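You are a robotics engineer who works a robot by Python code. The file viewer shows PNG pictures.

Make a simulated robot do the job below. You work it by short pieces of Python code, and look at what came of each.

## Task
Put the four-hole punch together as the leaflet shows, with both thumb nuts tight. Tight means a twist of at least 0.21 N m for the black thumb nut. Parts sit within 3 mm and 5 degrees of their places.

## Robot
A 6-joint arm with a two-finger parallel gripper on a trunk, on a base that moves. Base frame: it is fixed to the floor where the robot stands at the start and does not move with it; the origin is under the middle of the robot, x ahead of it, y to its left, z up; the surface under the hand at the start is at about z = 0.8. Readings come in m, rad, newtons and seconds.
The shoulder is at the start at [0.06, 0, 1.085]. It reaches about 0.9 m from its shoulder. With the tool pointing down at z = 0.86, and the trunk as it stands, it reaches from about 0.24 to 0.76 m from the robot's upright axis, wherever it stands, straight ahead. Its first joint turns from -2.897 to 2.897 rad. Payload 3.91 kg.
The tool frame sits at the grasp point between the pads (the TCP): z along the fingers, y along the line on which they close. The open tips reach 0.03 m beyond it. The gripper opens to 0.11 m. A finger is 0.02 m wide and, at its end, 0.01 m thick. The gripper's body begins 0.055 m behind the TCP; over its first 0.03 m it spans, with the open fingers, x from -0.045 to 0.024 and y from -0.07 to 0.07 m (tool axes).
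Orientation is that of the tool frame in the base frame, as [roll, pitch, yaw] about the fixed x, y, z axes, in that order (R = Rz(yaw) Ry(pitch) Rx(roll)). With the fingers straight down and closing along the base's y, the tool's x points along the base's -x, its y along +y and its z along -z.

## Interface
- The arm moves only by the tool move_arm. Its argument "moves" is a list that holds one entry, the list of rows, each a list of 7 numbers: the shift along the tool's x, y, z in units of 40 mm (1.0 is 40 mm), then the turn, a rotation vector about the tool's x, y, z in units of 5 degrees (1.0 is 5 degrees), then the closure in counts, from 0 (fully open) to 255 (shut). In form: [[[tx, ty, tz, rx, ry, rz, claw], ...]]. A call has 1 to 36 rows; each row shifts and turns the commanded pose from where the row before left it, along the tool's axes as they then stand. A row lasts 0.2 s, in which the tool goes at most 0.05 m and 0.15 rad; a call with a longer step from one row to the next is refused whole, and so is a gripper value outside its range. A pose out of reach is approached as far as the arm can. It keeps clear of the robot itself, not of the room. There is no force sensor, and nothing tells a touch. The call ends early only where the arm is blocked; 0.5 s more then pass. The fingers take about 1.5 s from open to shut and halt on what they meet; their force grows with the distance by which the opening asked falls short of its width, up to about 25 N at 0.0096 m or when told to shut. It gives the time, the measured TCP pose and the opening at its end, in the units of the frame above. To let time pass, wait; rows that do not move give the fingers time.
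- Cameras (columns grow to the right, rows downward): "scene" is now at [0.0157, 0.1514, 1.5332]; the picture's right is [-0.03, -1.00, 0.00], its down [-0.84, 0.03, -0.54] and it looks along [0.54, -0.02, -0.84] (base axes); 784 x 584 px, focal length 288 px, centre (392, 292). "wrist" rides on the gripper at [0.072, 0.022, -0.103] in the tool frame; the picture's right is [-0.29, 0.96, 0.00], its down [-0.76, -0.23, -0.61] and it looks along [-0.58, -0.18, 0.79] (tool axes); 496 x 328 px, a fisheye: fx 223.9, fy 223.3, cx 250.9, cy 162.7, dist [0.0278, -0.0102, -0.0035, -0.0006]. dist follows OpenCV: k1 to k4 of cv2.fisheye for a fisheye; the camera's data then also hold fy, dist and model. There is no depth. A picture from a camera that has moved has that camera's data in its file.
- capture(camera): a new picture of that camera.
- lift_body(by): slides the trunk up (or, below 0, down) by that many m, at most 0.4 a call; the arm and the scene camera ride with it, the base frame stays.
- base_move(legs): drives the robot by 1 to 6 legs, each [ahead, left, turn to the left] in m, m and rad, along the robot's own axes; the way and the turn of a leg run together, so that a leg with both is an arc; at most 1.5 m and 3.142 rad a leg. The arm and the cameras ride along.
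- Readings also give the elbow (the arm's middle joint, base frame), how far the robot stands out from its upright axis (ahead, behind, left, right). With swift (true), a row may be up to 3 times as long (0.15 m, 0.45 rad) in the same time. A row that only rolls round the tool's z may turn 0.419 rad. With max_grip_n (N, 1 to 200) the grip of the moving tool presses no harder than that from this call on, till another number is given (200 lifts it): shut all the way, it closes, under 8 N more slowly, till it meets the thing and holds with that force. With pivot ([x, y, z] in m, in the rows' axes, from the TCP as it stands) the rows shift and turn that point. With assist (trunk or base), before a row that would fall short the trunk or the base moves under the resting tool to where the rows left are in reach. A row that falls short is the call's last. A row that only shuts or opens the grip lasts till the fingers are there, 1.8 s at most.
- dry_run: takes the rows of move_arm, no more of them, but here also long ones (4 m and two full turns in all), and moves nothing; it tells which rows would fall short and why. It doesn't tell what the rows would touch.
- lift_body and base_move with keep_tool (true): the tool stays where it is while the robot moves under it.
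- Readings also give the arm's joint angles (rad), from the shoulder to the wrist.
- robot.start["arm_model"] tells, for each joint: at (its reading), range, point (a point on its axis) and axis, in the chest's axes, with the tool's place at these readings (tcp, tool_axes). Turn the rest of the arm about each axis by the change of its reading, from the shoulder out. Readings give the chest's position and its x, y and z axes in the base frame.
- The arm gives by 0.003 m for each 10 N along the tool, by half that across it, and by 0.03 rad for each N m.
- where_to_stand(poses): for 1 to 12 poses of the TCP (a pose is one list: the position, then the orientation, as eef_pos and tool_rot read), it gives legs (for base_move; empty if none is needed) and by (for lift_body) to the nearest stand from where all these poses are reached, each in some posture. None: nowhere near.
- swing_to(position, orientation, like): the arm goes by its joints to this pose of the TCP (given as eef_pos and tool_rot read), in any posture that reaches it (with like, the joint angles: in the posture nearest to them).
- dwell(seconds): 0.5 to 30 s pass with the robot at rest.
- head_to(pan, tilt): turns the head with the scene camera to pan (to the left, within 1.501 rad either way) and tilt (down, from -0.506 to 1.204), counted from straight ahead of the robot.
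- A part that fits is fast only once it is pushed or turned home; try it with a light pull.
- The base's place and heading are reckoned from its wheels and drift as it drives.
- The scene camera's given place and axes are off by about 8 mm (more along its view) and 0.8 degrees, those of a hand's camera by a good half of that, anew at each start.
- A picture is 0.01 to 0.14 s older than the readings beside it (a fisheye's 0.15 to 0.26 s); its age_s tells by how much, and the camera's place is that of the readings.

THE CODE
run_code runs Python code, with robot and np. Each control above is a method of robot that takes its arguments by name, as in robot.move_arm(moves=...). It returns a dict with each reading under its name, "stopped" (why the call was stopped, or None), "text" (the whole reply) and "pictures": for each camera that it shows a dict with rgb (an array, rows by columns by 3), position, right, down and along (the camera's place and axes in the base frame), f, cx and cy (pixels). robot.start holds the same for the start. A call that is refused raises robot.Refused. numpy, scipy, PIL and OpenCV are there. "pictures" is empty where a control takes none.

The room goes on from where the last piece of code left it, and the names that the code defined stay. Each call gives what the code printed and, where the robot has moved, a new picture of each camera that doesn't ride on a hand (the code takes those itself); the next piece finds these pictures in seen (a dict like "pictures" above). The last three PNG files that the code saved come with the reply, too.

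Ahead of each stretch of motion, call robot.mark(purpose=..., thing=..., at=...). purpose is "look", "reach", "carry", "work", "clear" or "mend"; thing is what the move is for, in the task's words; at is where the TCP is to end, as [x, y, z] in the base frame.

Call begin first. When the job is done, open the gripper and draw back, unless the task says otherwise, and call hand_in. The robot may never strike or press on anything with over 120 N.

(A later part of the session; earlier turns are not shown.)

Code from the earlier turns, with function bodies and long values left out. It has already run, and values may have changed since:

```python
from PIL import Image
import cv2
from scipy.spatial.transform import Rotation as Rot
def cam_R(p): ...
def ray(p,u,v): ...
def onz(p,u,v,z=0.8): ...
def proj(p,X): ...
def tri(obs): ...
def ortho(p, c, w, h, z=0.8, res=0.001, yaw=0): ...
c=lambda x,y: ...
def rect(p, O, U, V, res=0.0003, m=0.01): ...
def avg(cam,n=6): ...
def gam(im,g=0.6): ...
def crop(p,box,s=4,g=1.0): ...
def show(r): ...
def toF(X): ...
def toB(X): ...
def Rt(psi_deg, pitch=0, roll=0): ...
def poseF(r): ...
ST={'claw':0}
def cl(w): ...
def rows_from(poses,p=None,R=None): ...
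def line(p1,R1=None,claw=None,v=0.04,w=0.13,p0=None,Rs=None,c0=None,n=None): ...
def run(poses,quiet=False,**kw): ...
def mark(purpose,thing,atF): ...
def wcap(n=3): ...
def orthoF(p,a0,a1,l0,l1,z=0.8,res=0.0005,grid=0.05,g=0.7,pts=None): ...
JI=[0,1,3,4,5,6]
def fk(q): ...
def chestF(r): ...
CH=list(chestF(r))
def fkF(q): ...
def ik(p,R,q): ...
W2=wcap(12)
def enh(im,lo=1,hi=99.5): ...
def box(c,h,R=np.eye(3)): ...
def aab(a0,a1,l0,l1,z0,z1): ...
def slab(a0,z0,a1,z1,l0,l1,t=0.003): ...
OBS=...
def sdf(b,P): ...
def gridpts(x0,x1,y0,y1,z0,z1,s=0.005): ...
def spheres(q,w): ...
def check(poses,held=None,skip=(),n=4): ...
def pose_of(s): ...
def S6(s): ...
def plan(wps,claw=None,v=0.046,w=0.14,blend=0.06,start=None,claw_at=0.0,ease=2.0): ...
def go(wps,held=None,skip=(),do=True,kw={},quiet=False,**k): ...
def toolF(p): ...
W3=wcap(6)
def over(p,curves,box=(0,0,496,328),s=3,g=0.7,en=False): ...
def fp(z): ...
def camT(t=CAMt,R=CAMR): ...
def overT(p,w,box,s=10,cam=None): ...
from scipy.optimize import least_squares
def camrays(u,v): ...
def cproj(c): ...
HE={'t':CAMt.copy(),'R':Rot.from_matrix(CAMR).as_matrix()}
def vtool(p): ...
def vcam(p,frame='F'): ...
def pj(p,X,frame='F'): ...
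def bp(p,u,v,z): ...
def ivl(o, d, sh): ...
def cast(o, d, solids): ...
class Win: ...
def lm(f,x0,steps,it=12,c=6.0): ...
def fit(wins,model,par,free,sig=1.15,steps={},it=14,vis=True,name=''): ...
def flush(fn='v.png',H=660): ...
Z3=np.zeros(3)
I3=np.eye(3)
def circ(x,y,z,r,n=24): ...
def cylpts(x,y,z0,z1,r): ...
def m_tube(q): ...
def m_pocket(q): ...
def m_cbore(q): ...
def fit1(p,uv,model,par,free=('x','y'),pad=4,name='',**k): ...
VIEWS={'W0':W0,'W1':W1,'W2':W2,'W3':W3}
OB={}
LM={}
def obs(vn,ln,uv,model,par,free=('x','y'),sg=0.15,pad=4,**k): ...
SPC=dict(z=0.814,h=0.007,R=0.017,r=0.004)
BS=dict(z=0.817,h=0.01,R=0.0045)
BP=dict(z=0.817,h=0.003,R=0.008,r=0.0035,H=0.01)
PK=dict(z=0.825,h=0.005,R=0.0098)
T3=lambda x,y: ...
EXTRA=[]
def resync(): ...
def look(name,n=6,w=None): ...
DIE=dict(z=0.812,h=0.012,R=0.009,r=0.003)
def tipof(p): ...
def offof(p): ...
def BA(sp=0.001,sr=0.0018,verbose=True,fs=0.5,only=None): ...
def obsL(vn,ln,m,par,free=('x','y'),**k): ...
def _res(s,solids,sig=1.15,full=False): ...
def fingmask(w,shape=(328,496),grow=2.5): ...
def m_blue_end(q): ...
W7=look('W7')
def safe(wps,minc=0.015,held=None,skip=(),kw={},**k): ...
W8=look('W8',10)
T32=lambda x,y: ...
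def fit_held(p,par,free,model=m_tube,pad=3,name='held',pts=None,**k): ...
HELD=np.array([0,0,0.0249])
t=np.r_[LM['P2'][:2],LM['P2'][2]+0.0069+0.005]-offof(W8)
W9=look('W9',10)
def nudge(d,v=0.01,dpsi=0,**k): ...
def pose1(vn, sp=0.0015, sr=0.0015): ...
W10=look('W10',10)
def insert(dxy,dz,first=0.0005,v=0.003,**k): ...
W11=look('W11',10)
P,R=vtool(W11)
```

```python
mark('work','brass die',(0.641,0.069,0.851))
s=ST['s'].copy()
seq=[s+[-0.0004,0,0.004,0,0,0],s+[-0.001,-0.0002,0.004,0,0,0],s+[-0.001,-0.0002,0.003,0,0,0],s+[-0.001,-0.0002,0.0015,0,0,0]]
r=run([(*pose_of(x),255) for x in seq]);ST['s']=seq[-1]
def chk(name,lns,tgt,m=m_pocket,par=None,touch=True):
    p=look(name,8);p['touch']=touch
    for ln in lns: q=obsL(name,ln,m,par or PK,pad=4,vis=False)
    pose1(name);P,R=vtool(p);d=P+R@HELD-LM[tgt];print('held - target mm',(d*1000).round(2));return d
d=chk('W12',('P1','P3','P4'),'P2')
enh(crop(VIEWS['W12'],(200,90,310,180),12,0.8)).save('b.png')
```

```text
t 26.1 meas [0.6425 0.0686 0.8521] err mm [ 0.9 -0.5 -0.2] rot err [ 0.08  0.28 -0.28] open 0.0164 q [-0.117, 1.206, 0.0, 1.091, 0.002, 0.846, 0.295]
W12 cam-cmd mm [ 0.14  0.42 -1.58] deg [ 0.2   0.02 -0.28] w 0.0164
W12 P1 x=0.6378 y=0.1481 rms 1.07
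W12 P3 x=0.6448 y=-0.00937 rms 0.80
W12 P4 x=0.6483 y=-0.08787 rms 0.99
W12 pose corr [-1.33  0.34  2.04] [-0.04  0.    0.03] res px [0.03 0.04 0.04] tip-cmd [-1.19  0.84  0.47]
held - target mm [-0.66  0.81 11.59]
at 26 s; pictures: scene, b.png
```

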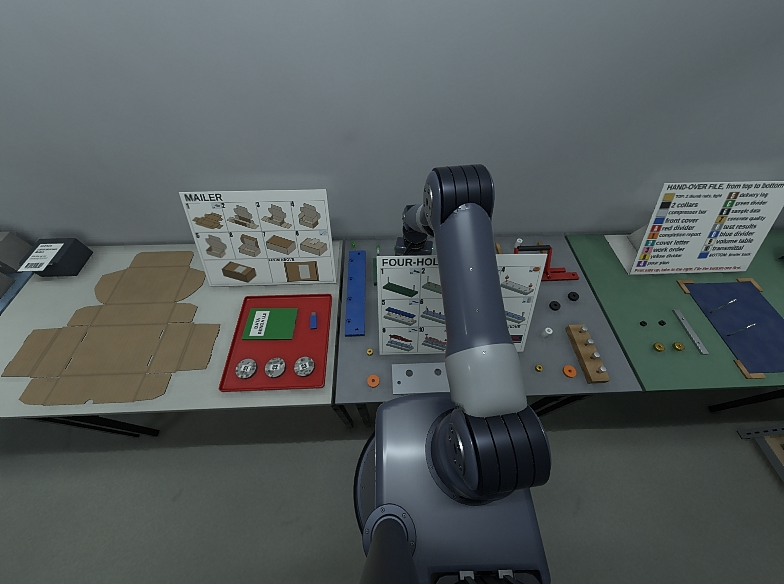

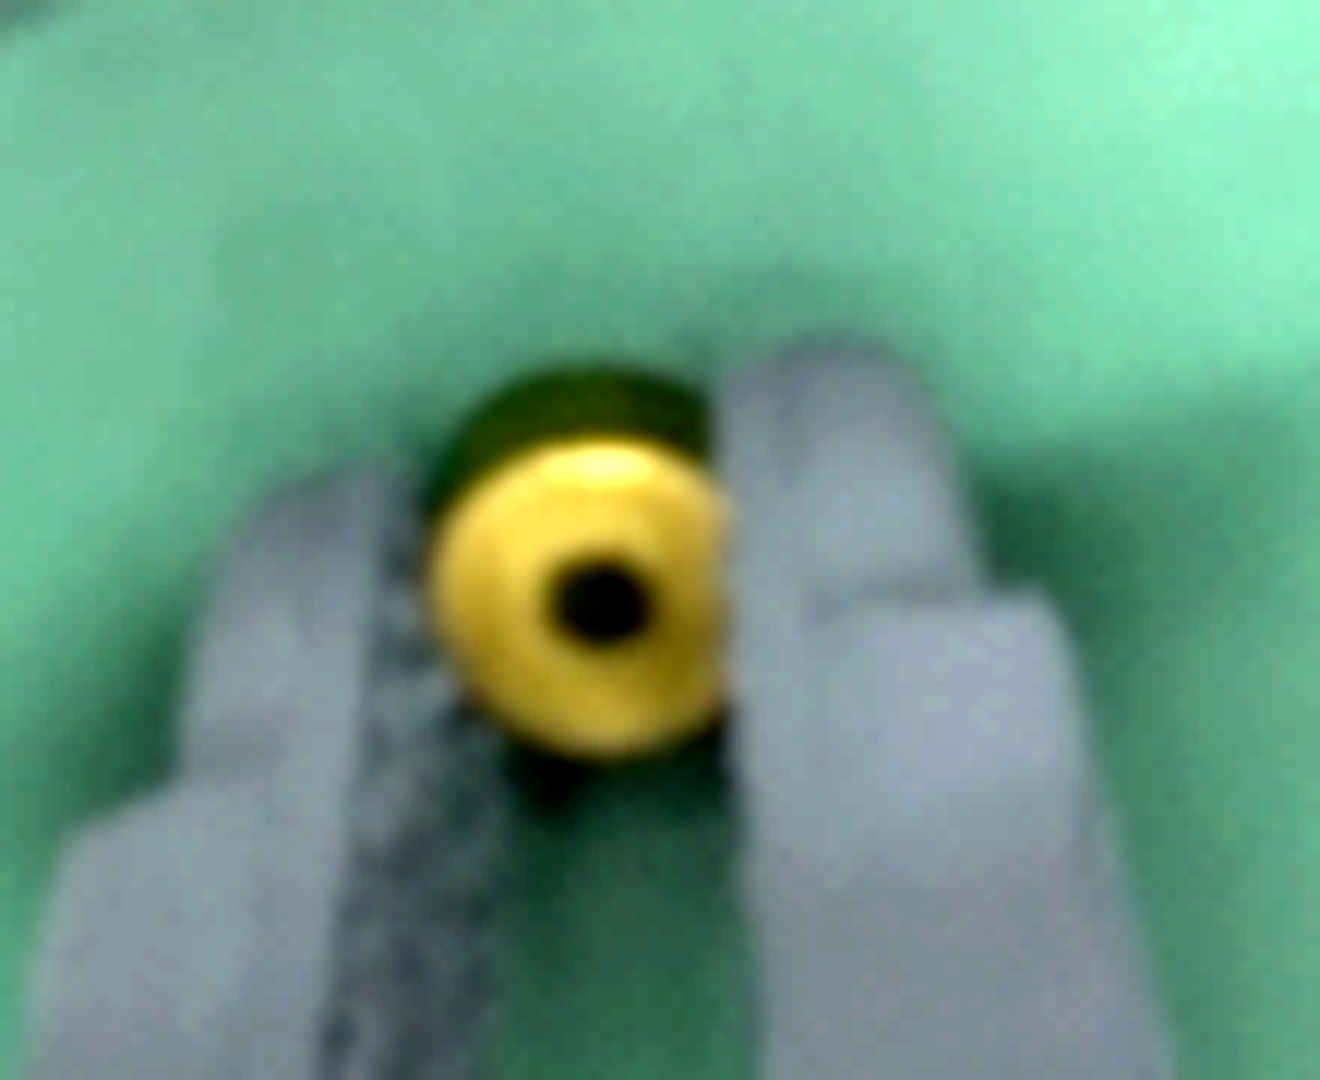

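```python
r=nudge([0,0,-0.003],v=0.002)
d=chk('W13',('P1','P3','P4'),'P2')
qh=fit_held(VIEWS['W13'],dict(DIE,x=0,y=0,z=0.0249),('x','y'),vis=False)
def m_base(q):
    R=Rot.from_euler('z',q['yaw']).as_matrix()
    return [(('b',-q['f'],q['b'],-q['L'],q['L'],-q['H'],0),[('c',0,y,-q['h'],1,0.0095) for y in (0.12,0.04,-0.04,-0.12)],np.array([q['x'],q['y'],q['z']]),R)]
C=(LM['P1']+LM['P4'])/2;dd=LM['P1']-LM['P4'];byaw=np.arctan2(-dd[0],dd[1]);print(C,np.degrees(byaw))
par=dict(x=C[0],y=C[1],z=C[2],yaw=byaw,f=0.04,b=0.065,L=0.168,H=0.018,h=0.003)
Rb=Rot.from_euler('z',byaw).as_matrix()
q=fit([Win(W3,C+gridpts(-0.045,-0.02,0.02,0.17,-0.02,0,0.02)@Rb.T,pad=3,ss=3),Win(W8,C+gridpts(-0.045,-0.035,-0.03,0.08,-0.02,0,0.02)@Rb.T,pad=3,ss=3),Win(W2,C+gridpts(-0.045,0.07,0.14,0.17,-0.02,0,0.02)@Rb.T,pad=3,ss=3)],m_base,par,['f','b','L','H'],name='base');flush(H=500)
```

```text
t 26.9 meas [0.6423 0.0684 0.8518] err mm [ 0.7 -0.7  2.5] rot err [ 0.06  0.16 -0.28] open 0.0164 q [-0.117, 1.208, 0.0, 1.091, 0.002, 0.845, 0.295]
W13 cam-cmd mm [0.03 0.22 1.08] deg [ 0.18 -0.02 -0.29] w 0.0164
W13 P1 x=0.6382 y=0.1488 rms 1.02
W13 P3 x=0.6453 y=-0.01051 rms 0.75
W13 P4 x=0.6488 y=-0.08995 rms 0.71
W13 pose corr [-1.02  0.21  0.57] [-0.04  0.    0.04] res px [0.03 0.02 0.03] tip-cmd [-0.97  0.5   1.65]
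held - target mm [-0.45  0.47  9.77]
held x=0.00000 y=0.00000 rms 3.10
[0.6428 0.0292 0.8162] 2.5966120202091205
base f=0.04000 b=0.06339 L=0.1703 H=0.01686 rms 1.85
at 27 s; pictures: scene, v.png
```

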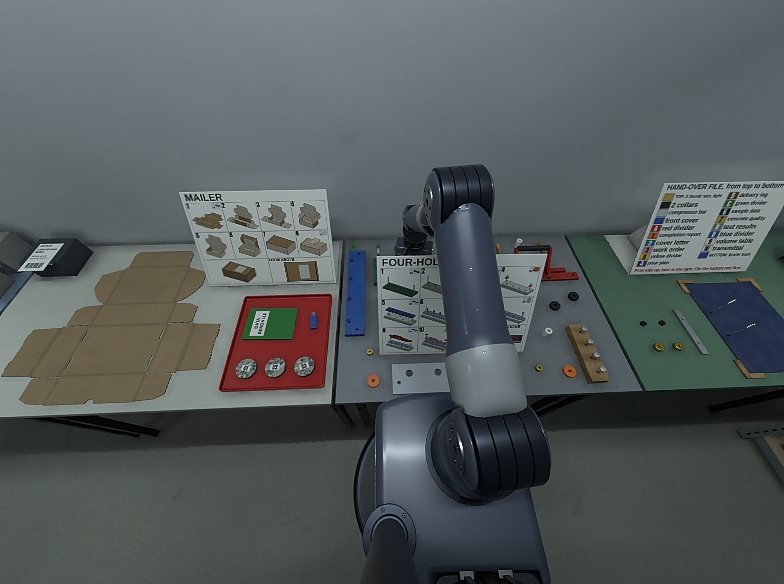

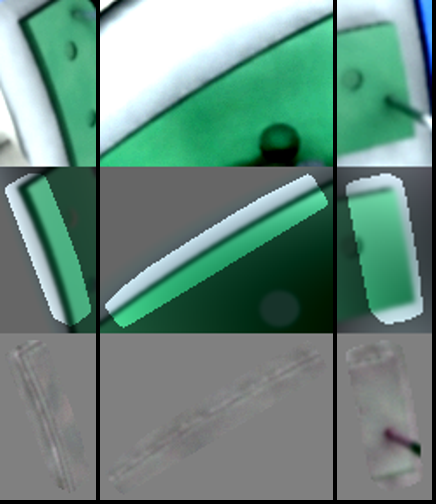

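```python
def hold(n=2): return [(ST['p'],ST['R'],ST['claw'])]*n
def release(w,up=0.002):
    s=ST['s'].copy();s[2]+=up;P=pose_of(s)
    r=run(([(*P,ST['claw'])] if up else [])+[(*P,cl(w))],quiet=True);ST['s']=s;return r
def clear_at(s,w=0.03,q=None):
    q0=np.array(ST['r']['joint angles']) if q is None else q
    q0=q0.copy();q0[6]=np.radians(np.degrees(np.arctan2(s[1],s[0]-CH[0][0]-0.06))-s[3]);q0[4]=0
    q,e=ik(*pose_of(S6(s)),q0);sp,P,Q=spheres(q,w)
    ws=sorted([(sdf(b,X).min()-rad,k,o) for k,(X,rad) in sp.items() for o,b in OBS.items()])
    print(np.round(s,3),'ik %.4f'%e,'q',q[JI].round(2),', '.join('%s/%s %.0f'%(k,o,d*1000) for d,k,o in ws[:3]))
for s in [(0.3564,0.2063,0.804,-60,-15),(0.3564,0.2063,0.804,-45,-15),(0.3564,0.2063,0.804,0,-15),(0.3564,0.2063,0.804,0,-10),(0.3564,0.2063,0.804,100,12),(0.3564,0.2063,0.804,130,12),
   (0.6447,-0.011,0.82,-90,-15),(0.6447,-0.011,0.82,-90,-10),(0.6447,-0.011,0.82,90,12),(0.6483,-0.091,0.82,100,12),(0.6483,-0.091,0.82,-80,-20),(0.6374,0.149,0.82,80,-20),(0.6374,0.149,0.82,-110,12),(0.301,-0.275,0.804,-110,10),(0.301,-0.275,0.804,-90,10),
   (0.755,-0.186,0.804,-10,-20),(0.755,-0.186,0.804,0,-20),(0.755,-0.186,0.804,10,-20),(0.755,-0.186,0.804,0,-15),(0.755,-0.186,0.804,150,15)]: clear_at(s)
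```

```text
[  0.356   0.206   0.804 -60.    -15.   ] ik 0.0000 q [-0.81  1.02  1.86 -0.65  0.42  2.48] fing/foot 8, fing/leaflet 10, body/leaflet 25
[  0.356   0.206   0.804 -45.    -15.   ] ik 0.0000 q [-0.82  1.01  1.91 -0.86  0.35  2.44] fing/foot 2, fing/leaflet 4, body/leaflet 29
[  0.356   0.206   0.804   0.    -15.   ] ik 0.0000 q [-0.77  1.    2.04 -2.04  0.2   2.79] fing/foot 1, fing/leaflet 2, body/leaflet 22
[  0.356   0.206   0.804   0.    -10.   ] ik 0.0000 q [-0.72  0.99  2.   -1.39  0.12  2.11] fing/foot 1, fing/leaflet 2, body/leaflet 14
[  0.356   0.206   0.804 100.     12.   ] ik 0.0000 q [-0.76  1.01  1.83 -0.41  0.45 -0.6 ] fing/foot 15, fing/leaflet 16, body/leaflet 29
[  0.356   0.206   0.804 130.     12.   ] ik 0.0000 q [-0.79  1.    1.9  -0.69  0.33 -0.82] fing/foot 4, fing/leaflet 6, cam/leaflet 37
[  0.645  -0.011   0.82  -90.    -15.   ] ik 0.0000 q [-0.08  1.23  1.07 -0.34  0.89  1.88] fore/leaflet 37, cam/studL 46, body/prop 60
[  0.645  -0.011   0.82  -90.    -10.   ] ik 0.0000 q [-0.05  1.22  1.08 -0.23  0.86  1.77] fore/leaflet 40, cam/studL 58, body/prop 61
[ 0.645 -0.011  0.82  90.    12.   ] ik 0.0000 q [-0.06  1.23  1.08 -0.27  0.87 -1.33] fore/leaflet 39, body/prop 60, cam/studR 67
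[  0.648  -0.091   0.82  100.     12.   ] ik 0.0000 q [ 0.08  1.22  1.1  -0.29  0.79 -1.63] fing/studR 20, body/studR 24, fore/leaflet 37
[  0.648  -0.091   0.82  -80.    -20.   ] ik 0.0000 q [ 0.03  1.23  1.12 -0.49  0.78  1.72] body/studR 16, fing/studR 20, fore/leaflet 30
[  0.637   0.149   0.82   80.    -20.   ] ik 0.0000 q [-0.12  1.21  1.16  0.51  0.74 -1.65] body/studL 15, fing/studL 19, fore/leaflet 24
[   0.637    0.149    0.82  -110.      12.   ] ik 0.0000 q [-0.18  1.2   1.15  0.28  0.71  1.9 ] fing/studL 21, body/studL 24, fore/leaflet 27
[   0.301   -0.275    0.804 -110.      10.   ] ik 0.0000 q [1.   1.02 1.79 0.31 0.46 0.63] body/rack 29, fing/leaflet 30, fing/foot 33
[  0.301  -0.275   0.804 -90.     10.   ] ik 0.0000 q [0.97 1.03 1.76 0.2  0.51 0.42] fing/leaflet 25, fing/foot 28, body/leaflet 29
[  0.755  -0.186   0.804 -10.    -20.   ] ik 0.0000 q [ 0.29  1.41  0.75  0.07  0.64 -0.16] cam/studR 6, body/studR 9, fore/leaflet 21
[  0.755  -0.186   0.804   0.    -20.   ] ik 0.0000 q [ 0.31  1.41  0.73  0.17  0.67 -0.43] body/studR 1, body/handle 14, fore/leaflet 19
[  0.755  -0.186   0.804  10.    -20.   ] ik 0.0000 q [ 0.33  1.43  0.7   0.25  0.72 -0.67] body/studR 2, body/handle 8, fore/leaflet 17
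[  0.755  -0.186   0.804   0.    -15.   ] ik 0.0000 q [ 0.3   1.46  0.61  0.1   0.83 -0.36] body/studR 11, body/handle 14, cam/studR 19
[  0.755  -0.186   0.804 150.     15.   ] ik 0.0000 q [ 0.25  1.45  0.62 -0.09  0.82 -2.81] cam/wall 7, body/studR 16, body/wall 19
at 27 s; pictures: none, as the robot has not moved
```

```python
mark('clear','brass die',(0.641,0.069,0.895))
r=release(0.036,0.002)
s=ST['s'].copy();s[2]=0.865
poses,s=plan([s]);r=run(poses+[poses[-1]]*2);ST['s']=s
W14=look('W14',10);W14['newchain']=True
for ln in ('P1','P3','P4'): q=obsL('W14',ln,m_pocket,PK,pad=4,vis=False)
pose1('W14')
enh(crop(W14,(190,70,320,170),12,0.8)).save('b.png')
def m_diein(q): return [(('b',-2,2,-2,2,0.7,LM['P2'][2]),[('c',LM['P2'][0],LM['P2'][1],LM['P2'][2]-0.004,1,0.0095)],Z3,I3)]+m_tube(dict(q,h=q['z']-LM['P2'][2]+0.004))
X=LM['P2']
q=fit([Win(W14,cylpts(X[0],X[1],X[2],X[2]+0.01,0.0095),pad=3)],m_diein,dict(DIE,x=X[0],y=X[1],z=X[2]+0.009),['x','y','z','R','r']);flush()
print((np.array([q['x'],q['y'],q['z']])-X)*1000)
```

```text
t 28.9 meas [0.6426 0.07   0.8957] err mm [1.  0.9 0.7] rot err [-0.11  0.25  0.24] open 0.0364 q [-0.119, 1.117, 0.0, 1.112, 0.0, 0.916, 0.29]
W14 cam-cmd mm [1.34 0.31 1.51] deg [0.01 0.15 0.22] w 0.0364
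W14 P1 x=0.6396 y=0.1488 rms 0.99
W14 P3 x=0.6468 y=-0.01142 rms 0.82
W14 P4 x=0.6504 y=-0.09133 rms 0.70
W14 pose corr [-2.11  0.42 -0.24] [-0.02  0.01  0.02] res px [0.02 0.04 0.03] tip-cmd [-0.85  0.72  1.28]
 x=0.6429 y=0.06849 z=0.8191 R=0.00947 r=0.00304 rms 1.89
[ 1.9029 -0.6364  2.8015]
at 29 s; pictures: scene, b.png, v.png
```

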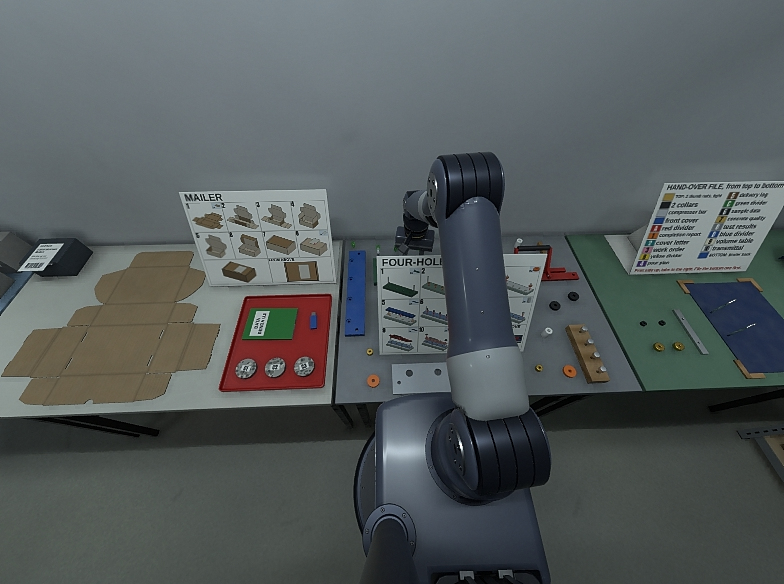

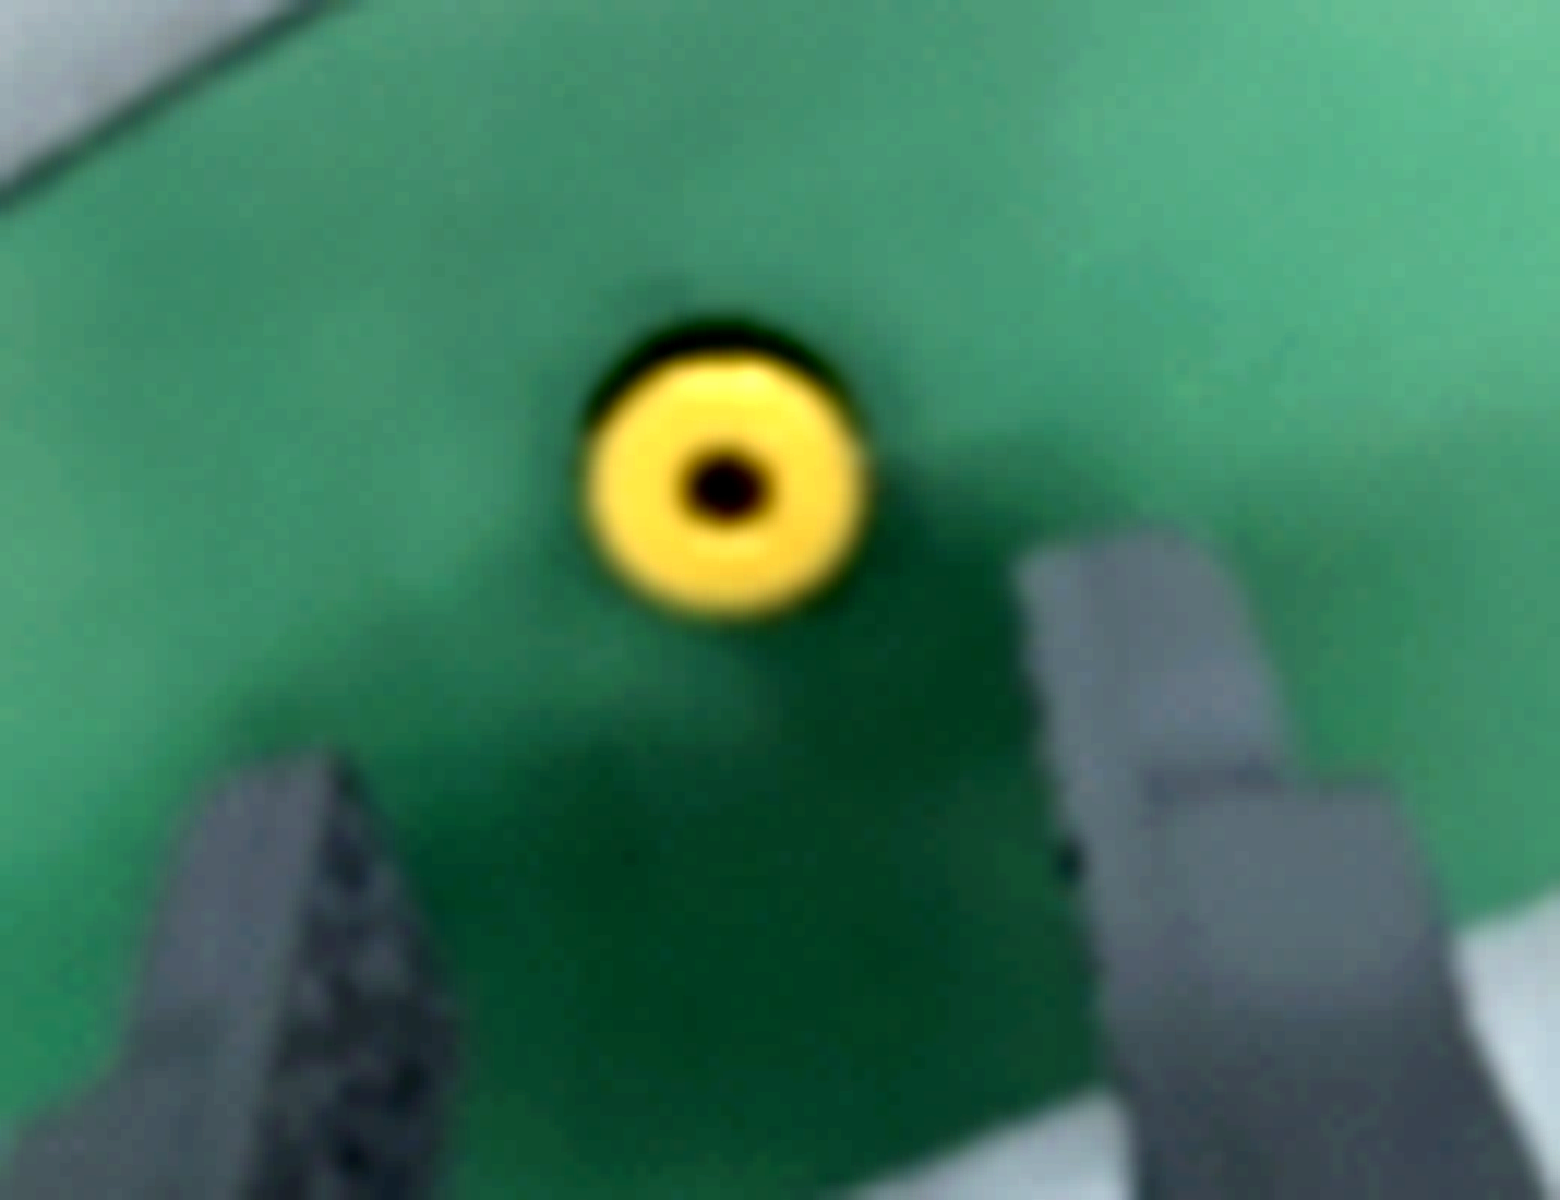

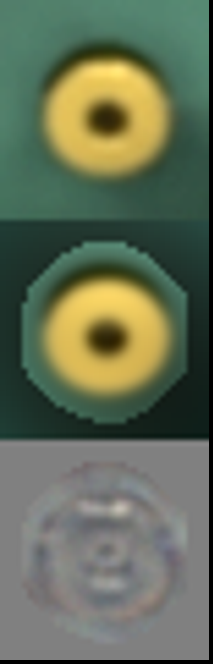

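```python
def blue_c(L):
    u=L['bsF']-L['bsN'];u=u/np.linalg.norm(u);n=np.cross([0,0,1],u);d=L['bp1']-L['bsN']
    return np.array([d@u-0.030,d@n-0.025,d[2]-u[2]*0.03])/0.0001
def plate_c(L):
    u=L['ph1']-L['ph4'];u=u/np.linalg.norm(u);n=np.cross(u,[0,0,1]);m=(L['ph1']+L['ph4'])/2
    return np.r_[L['psL']-(m+0.15*u-0.025*n),L['psR']-(m-0.15*u-0.025*n),L['ph1']+L['ph3']-2*L['ph2'],L['ph2']+L['ph4']-2*L['ph3']]/0.0002
EXTRA+= [blue_c,plate_c]
EXTRA[4]=lambda L:np.r_[(L['D2g']-L['D2'])[1:]/0.0003,(L['bsN'][2]-0.015-L['D2'][2]+0.012)/0.001]
BP.update(R=0.0078,h=0.003,r=0.0033,H=0.015);BS.update(h=0.015,R=0.0045)
for vn in ('W4','W5','W6'): q=obsL(vn,'bp1',m_cbore,BP,pad=3,vis=False,sg=0.2)
BA(only=('D1b','D2','D2g','S1','bsN','P1','P2','ph2'),sp=0.0012)
P,R=vtool(W7);print('die top centre in tool',R.T@(LM['D2g']-P))
mark('reach','brass die',(0.356,0.206,0.834))
wps=[(0.648,0.08,0.97,-10,0),(0.62,0.28,0.975,0,3),(0.44,0.30,0.96,15,6),(0.32,0.27,0.93,60,10),(*LM['D1b'][:2],0.87,90,12),(*LM['D1b'][:2],0.83,90,12)]
r=safe(wps,minc=0.014);r=run(hold(1),quiet=True)
W15=look('W15');enh(crop(W15,(0,0,496,260),3.2,0.8)).save('b.png')
```

```text
W4 bp1 x=0.4540 y=0.2711 rms 1.20
W5 bp1 x=0.4537 y=0.2711 rms 1.21
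W6 bp1 x=0.4535 y=0.2711 rms 1.48
cost 83.6 dt mm [-1.34 -0.15  7.48] +- [0.43 0.37 0.44] dr deg [-0.118 -0.102 -0.142] +- [0.104 0.139 0.112] hx 0.0090 stands {0: array([ 0.0004, -0.0023, -0.001 ]), 1: array([ 0.0006, -0.0023,  0.0029])}
big: {}
W10 [-1.19  0.28 -0.02] [ 0.024 -0.094  0.071] ('tip-cmd', array([-0.79, -0.53, -1.52]), array([ 0.1 ,  0.1 , -0.32]))
W11 [-0.04  1.12  0.3 ] [-0.005 -0.     0.024] ('tip-cmd', array([ 0.22, -0.26,  3.72]), array([ 0.12,  0.06, -0.31]))
W12 [-0.53 -0.01  1.8 ] [-0.025  0.001 -0.005] ('tip-cmd', array([-0.39,  0.5 ,  0.23]), array([ 0.17,  0.02, -0.29]))
W13 [-0.23 -0.15  0.34] [-0.014  0.     0.013] ('tip-cmd', array([-0.18,  0.15,  1.42]), array([ 0.16, -0.02, -0.28]))
W14 [-1.29  0.07 -0.48] [-0.006  0.011 -0.006] ('tip-cmd', array([-0.03,  0.38,  1.03]), array([0.  , 0.17, 0.21]))
D1b [0.3579 0.2055 0.8081] [0.6 0.9 1.1] 2
D2 [0.2725 0.2608 0.8082] [0.6 0.6 0.9] 4
D2g [0.2719 0.2607 0.8083] [0.7 0.7 0.9] 1
P1 [0.6381 0.1487 0.8165] [0.5 0.5 0.7] 9
P2 [0.6422 0.0687 0.8163] [0.5 0.5 0.7] 3
S1 [0.2753 0.1936 0.8041] [0.6 0.8 1. ] 4
bsN [0.4261 0.245  0.8119] [0.6 0.5 0.9] 7
ph2 [0.2958 0.0123 0.8036] [0.7 0.8 1. ] 2
die top centre in tool [-0.0003 -0.0003  0.0257]
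rows 21 ik 0.0000 lim 0.77 fing/leaflet 17@20, body/leaflet 21@20, fing/foot 25@20, cam/leaflet 38@1
t 33.5 meas [0.3582 0.2121 0.8615] err mm [0.3 0.4 2.2] rot err [ 0.08 -0.03  0.17] open 0.0364 q [-0.744, 0.932, 0.0, 1.834, -0.304, 0.534, -0.557]
W15 cam-cmd mm [0.42 0.33 2.41] deg [ 0.29 -0.05  0.07] w 0.0364
at 34 s; pictures: scene, b.png
```

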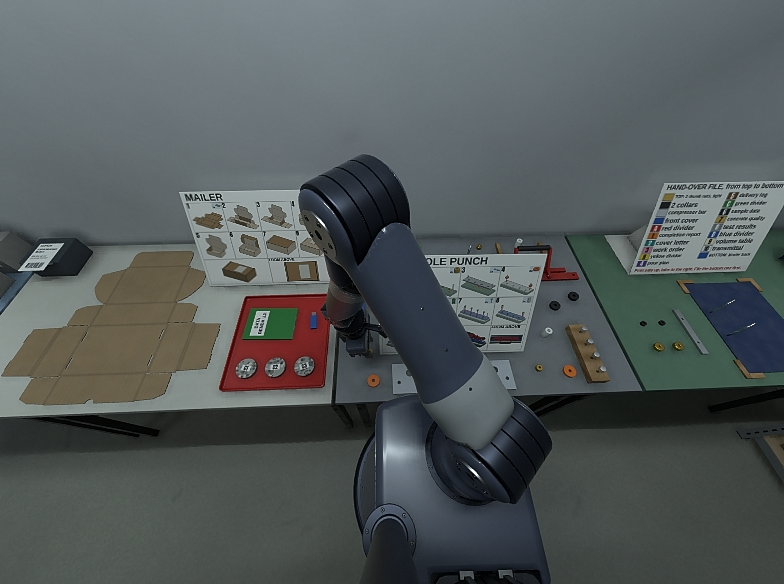

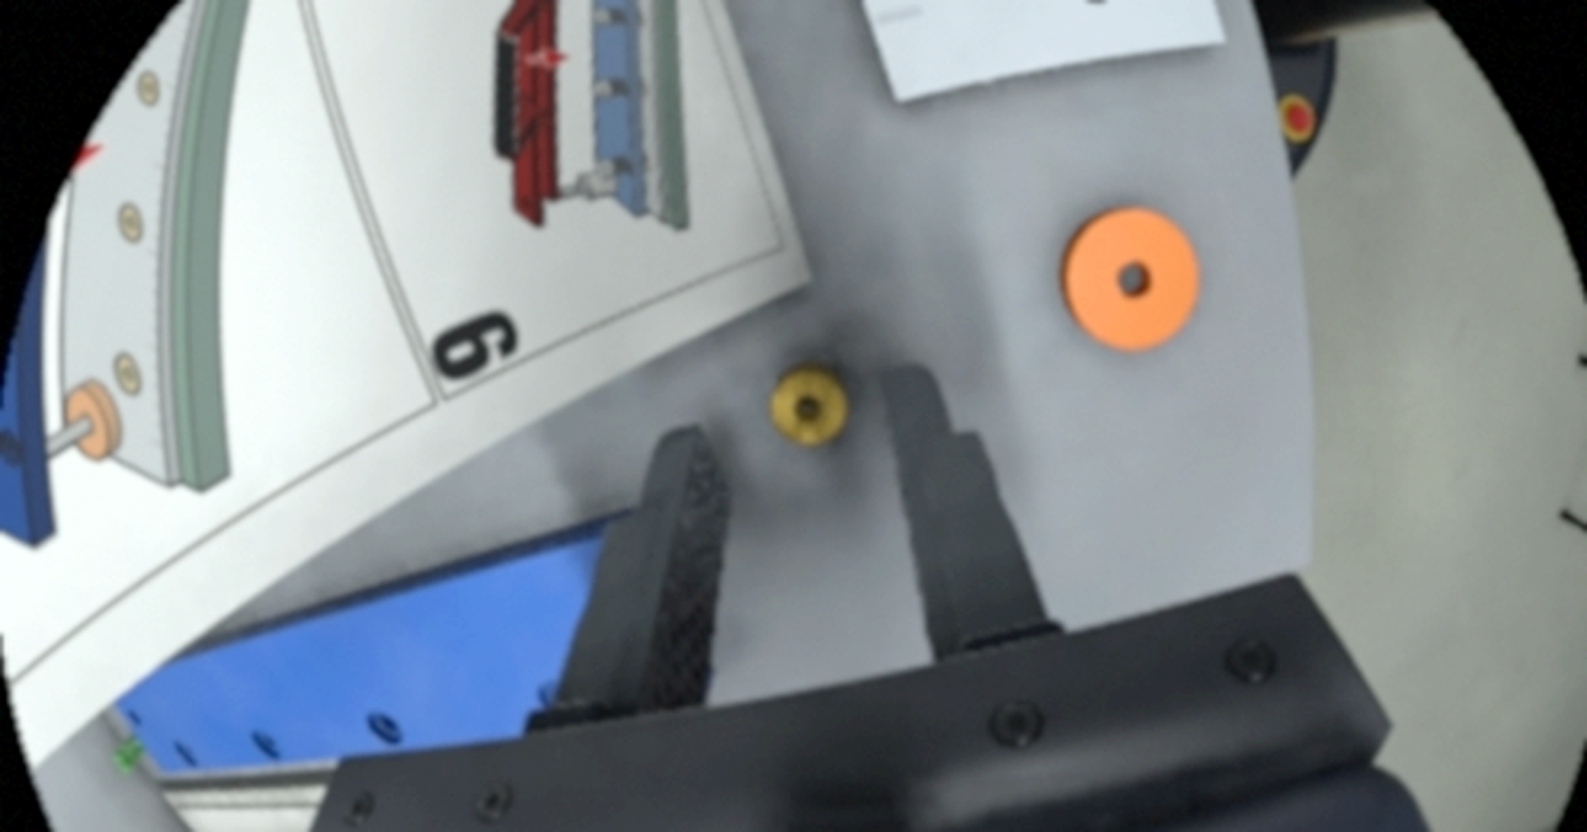

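```python
W15=look('W15',16)
LBL=np.array([0.3502,0.1758,0.8016]);LUP=np.array([0.152,0,0.257]);LUP/=np.linalg.norm(LUP);LRT=np.array([0,-1.,0])
def rectL(p,x0,x1,y0,y1,res=0.0001):
    xx,yy=np.meshgrid(np.arange(x0,x1,res),np.arange(y1,y0,-res));X=LBL+xx[...,None]*LRT+yy[...,None]*LUP
    q=pj(p,X).astype(np.float32);return Image.fromarray(cv2.remap(p['rgb'],q[...,0],q[...,1],cv2.INTER_LANCZOS4))
enh(rectL(W15,0.0,0.09,0.085,0.16,0.00006)).save('a.png')
enh(rectL(W15,0.0,0.09,0.0,0.08,0.00006)).save('b.png')
```

```text
W15 cam-cmd mm [0.42 0.33 2.41] deg [ 0.29 -0.05  0.07] w 0.0364
at 34 s; pictures: a.png, b.png
```

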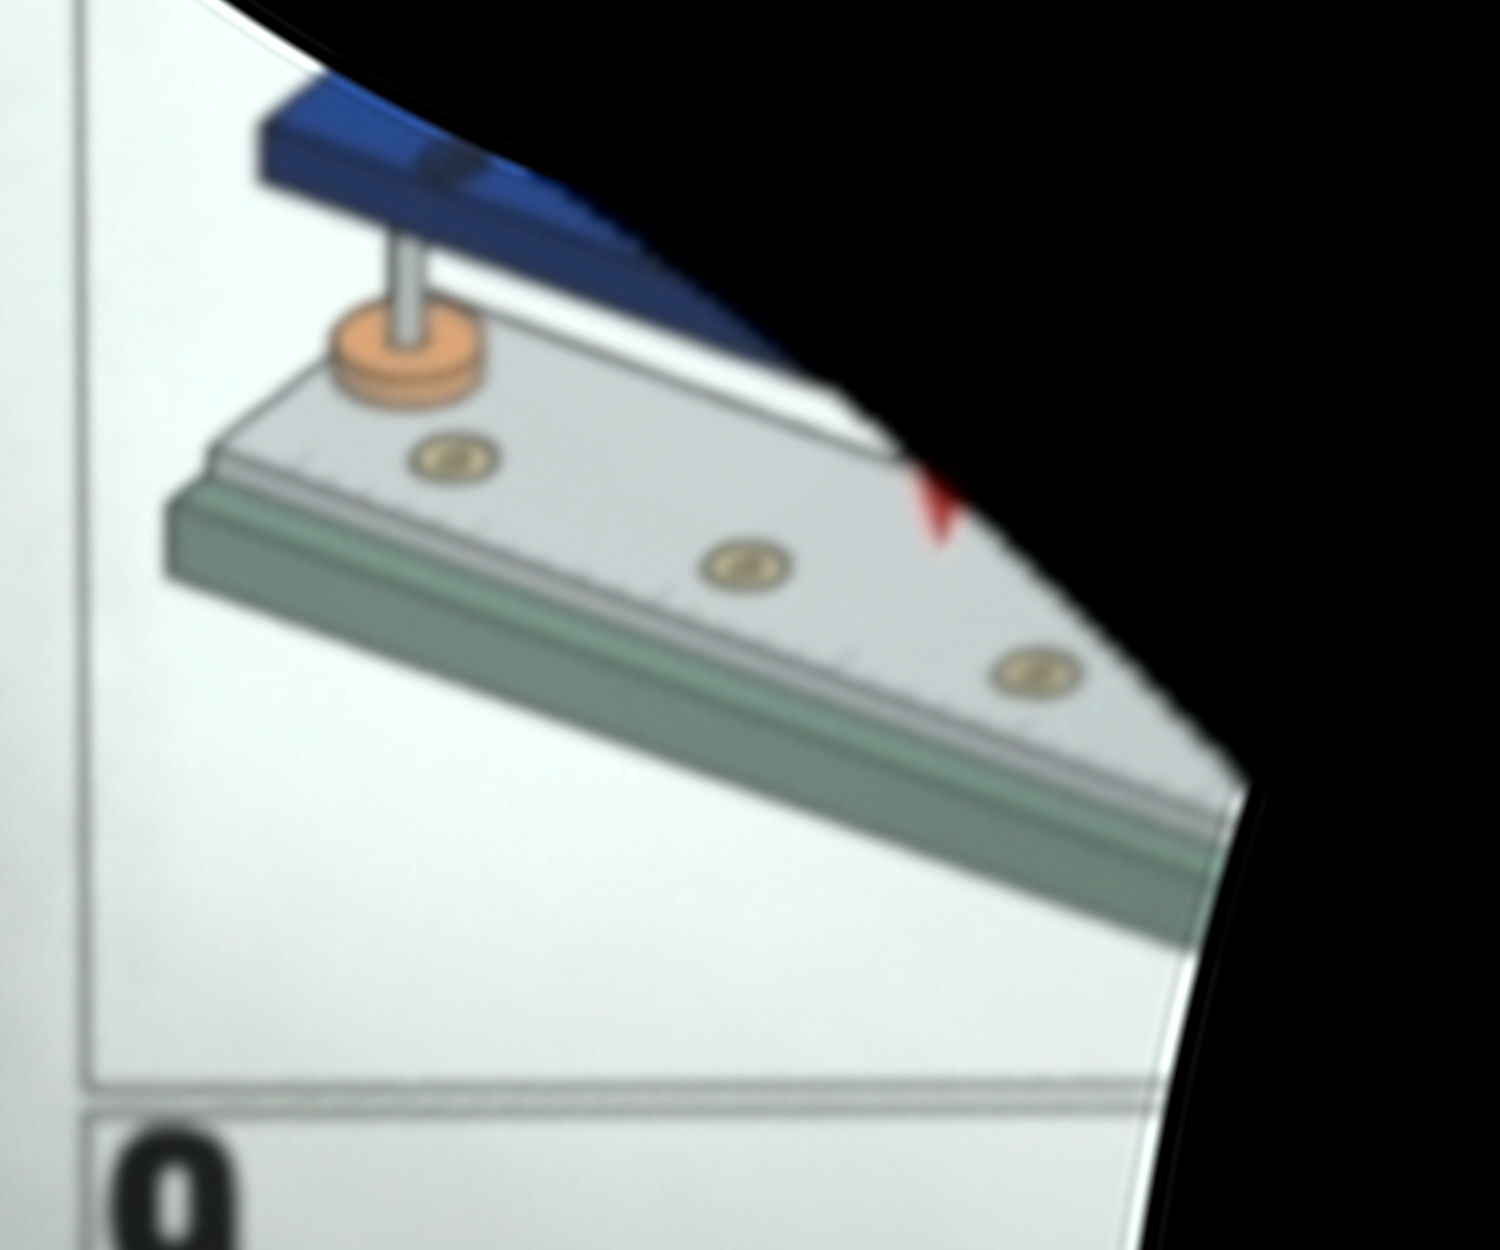

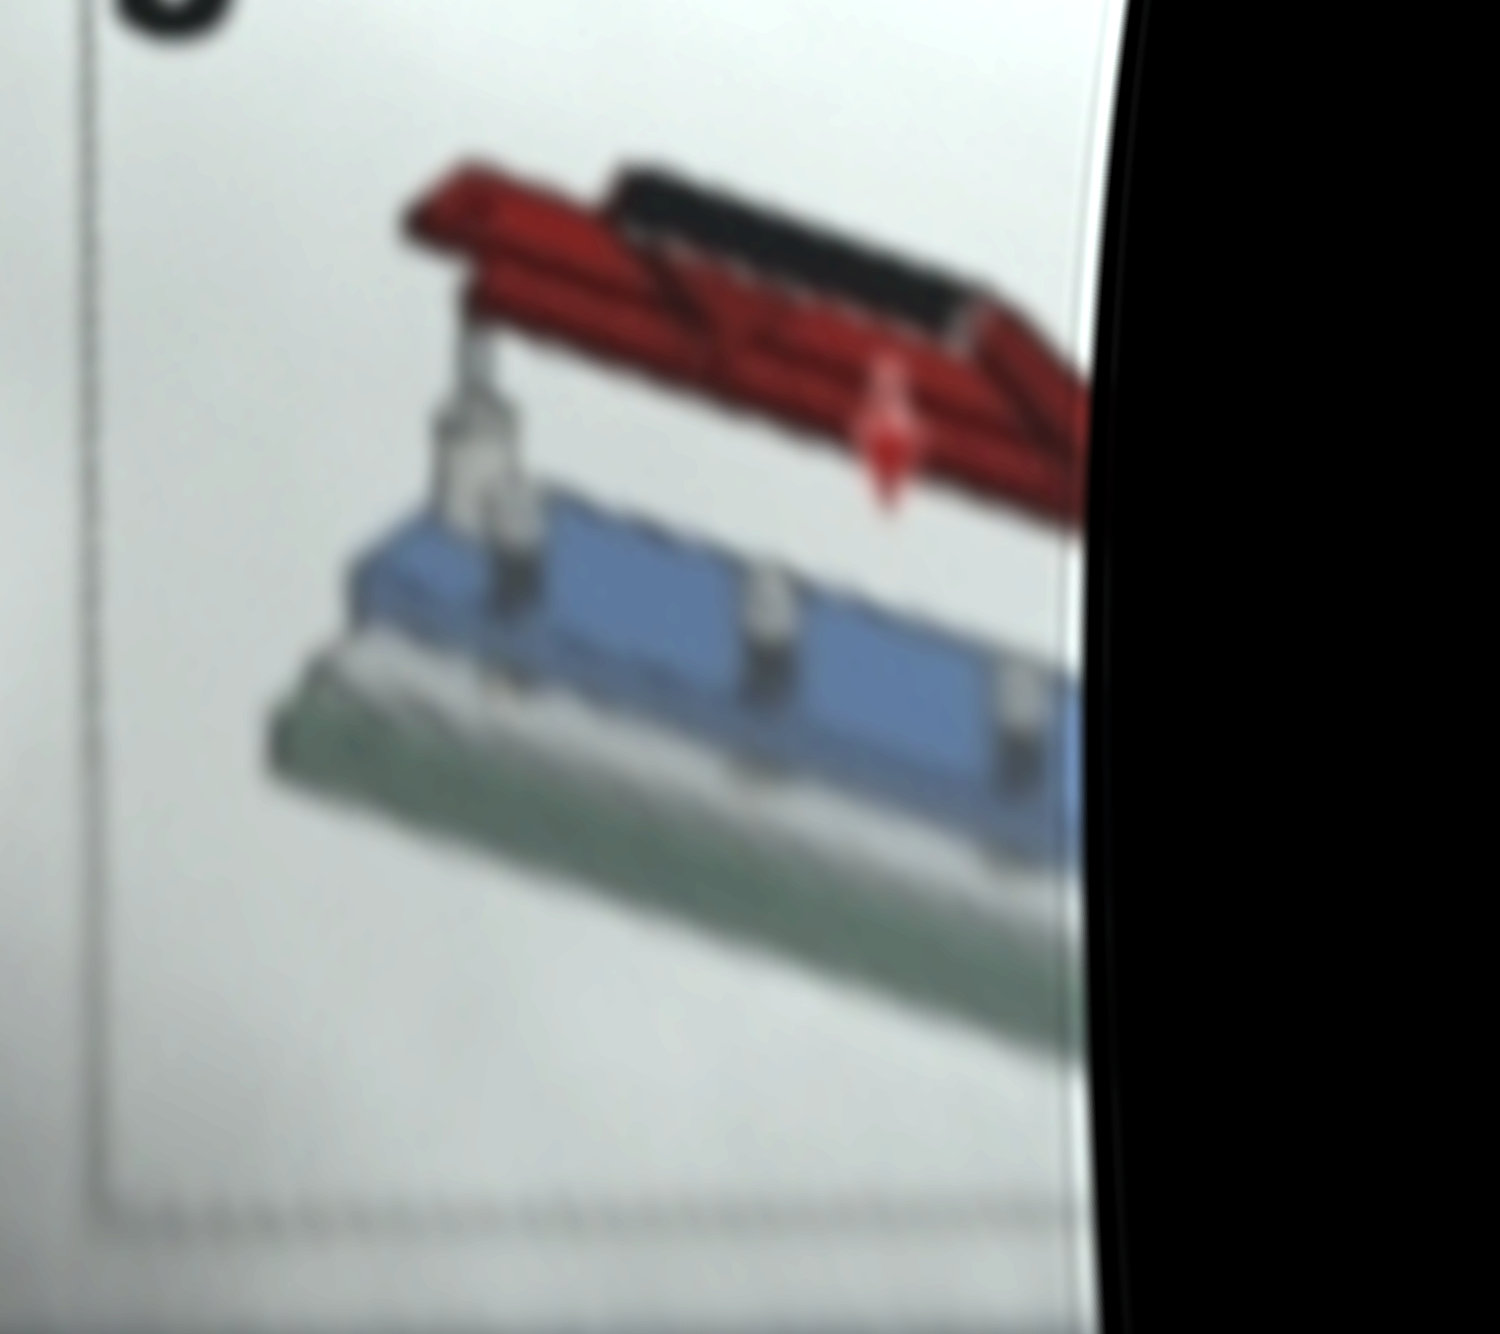

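```python
DIE.update(h=0.0115,R=0.009);SPC.update(R=0.0172,h=0.007,r=0.0042)
q=obsL('W15','D1b',m_tube,DIE,('x','y','R'),sg=0.2)
q=obsL('W15','S1',m_tube,SPC,('x','y','R','r'))
OB[('W15','lfBL')]=(*T32(812,284),1.0)
flush(H=450)
BA(only=('D1b','D2','S1','bsN','P2','ph2','lfBL'),sp=0.0012)
def grab(X,off,psi,lean,depth,force,v=0.012,roll=0):
    t=np.r_[X[:2],X[2]-depth]-off
    poses,s=plan([(*t,psi,lean,roll)],v=v)
    poses+=[poses[-1],(poses[-1][0],poses[-1][1],255)]
    r=run(poses,max_grip_n=force);ST['s']=s;return r
print(tipof(W15)-LM['D1b'])
```

```text
W15 D1b x=0.3585 y=0.2077 R=0.00853 rms 2.55
W15 S1 x=0.2754 y=0.1964 R=0.01702 r=0.00436 rms 1.08
cost 88.4 dt mm [-1.24 -0.16  7.3 ] +- [0.42 0.37 0.44] dr deg [-0.146 -0.09  -0.121] +- [0.101 0.136 0.111] hx 0.0090 stands {0: array([ 0.0003, -0.0019, -0.0013]), 1: array([ 0.0005, -0.0019,  0.0024])}
big: {}
W11 [-0.02  1.14  0.33] [-0.003 -0.     0.02 ] ('tip-cmd', array([ 0.24, -0.23,  3.75]), array([ 0.12,  0.06, -0.31]))
W12 [-0.51  0.02  1.84] [-0.023  0.001 -0.009] ('tip-cmd', array([-0.37,  0.53,  0.26]), array([ 0.18,  0.02, -0.29]))
W13 [-0.21 -0.12  0.37] [-0.012  0.     0.009] ('tip-cmd', array([-0.16,  0.18,  1.45]), array([ 0.16, -0.02, -0.28]))
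W14 [-1.31  0.01 -0.4 ] [ 0.029 -0.019 -0.008] ('tip-cmd', array([-0.04,  0.34,  1.11]), array([0.04, 0.14, 0.21]))
W15 [-0.24 -1.61 -0.72] [-0.054  0.028  0.043] ('tip-cmd', array([ 0.21, -1.16,  1.66]), array([ 0.24, -0.02,  0.11]))
D1b [0.3581 0.2058 0.8083] [0.5 0.6 0.9] 3
D2 [0.2728 0.2613 0.8087] [0.6 0.6 0.8] 4
P2 [0.6421 0.0688 0.8164] [0.5 0.5 0.7] 3
S1 [0.2755 0.1944 0.8048] [0.6 0.6 0.9] 5
bsN [0.426  0.2455 0.8124] [0.5 0.5 0.8] 7
lfBL [0.35   0.1779 0.8046] [0.9 0.9 3.9] 3
ph2 [0.2956 0.0129 0.8038] [0.7 0.7 1. ] 2
[-0.     -0.0014  0.0233]
at 34 s; pictures: v.png
```

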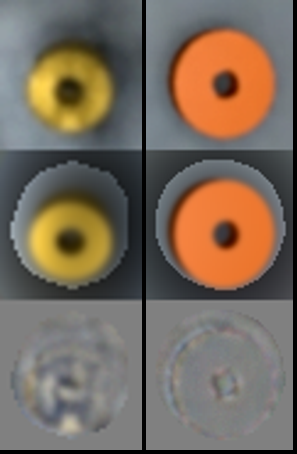

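```python
r=grab(LM['D1b'],offof(W15),90,12,0.005,14)
W16=look('W16',8)
q=obsL('W16','S1',m_tube,SPC,vis=False)
pose1('W16',sp=0.001)
P,R=vtool(W16);g=R.T@(LM['D1b']-P);print('expected in tool',g)
qh=fit_held(W16,dict(DIE,x=g[0],y=0,z=g[2],lean=12),('x','y'));flush(H=450)
enh(crop(W16,(200,80,330,180),10,0.8)).save('b.png')
```

```text
t 36.7 meas [0.3583 0.2138 0.8323] err mm [0.4 0.7 1.3] rot err [0.08 0.03 0.04] open 0.0167 q [-0.745, 1.018, 0.0, 1.803, -0.332, 0.483, -0.522]
W16 cam-cmd mm [ 1.13 -0.71  1.02] deg [0.22 0.11 0.06] w 0.0167
W16 S1 x=0.2760 y=0.1946 rms 1.41
W16 pose corr [-0.41 -0.19  0.14] [-0.  0.  0.] res px [0.01] tip-cmd [ 0.67 -0.78  1.14]
expected in tool [0.0015 0.0005 0.0247]
held x=0.00043 y=-0.00059 rms 1.96
at 37 s; pictures: scene, v.png, b.png
```

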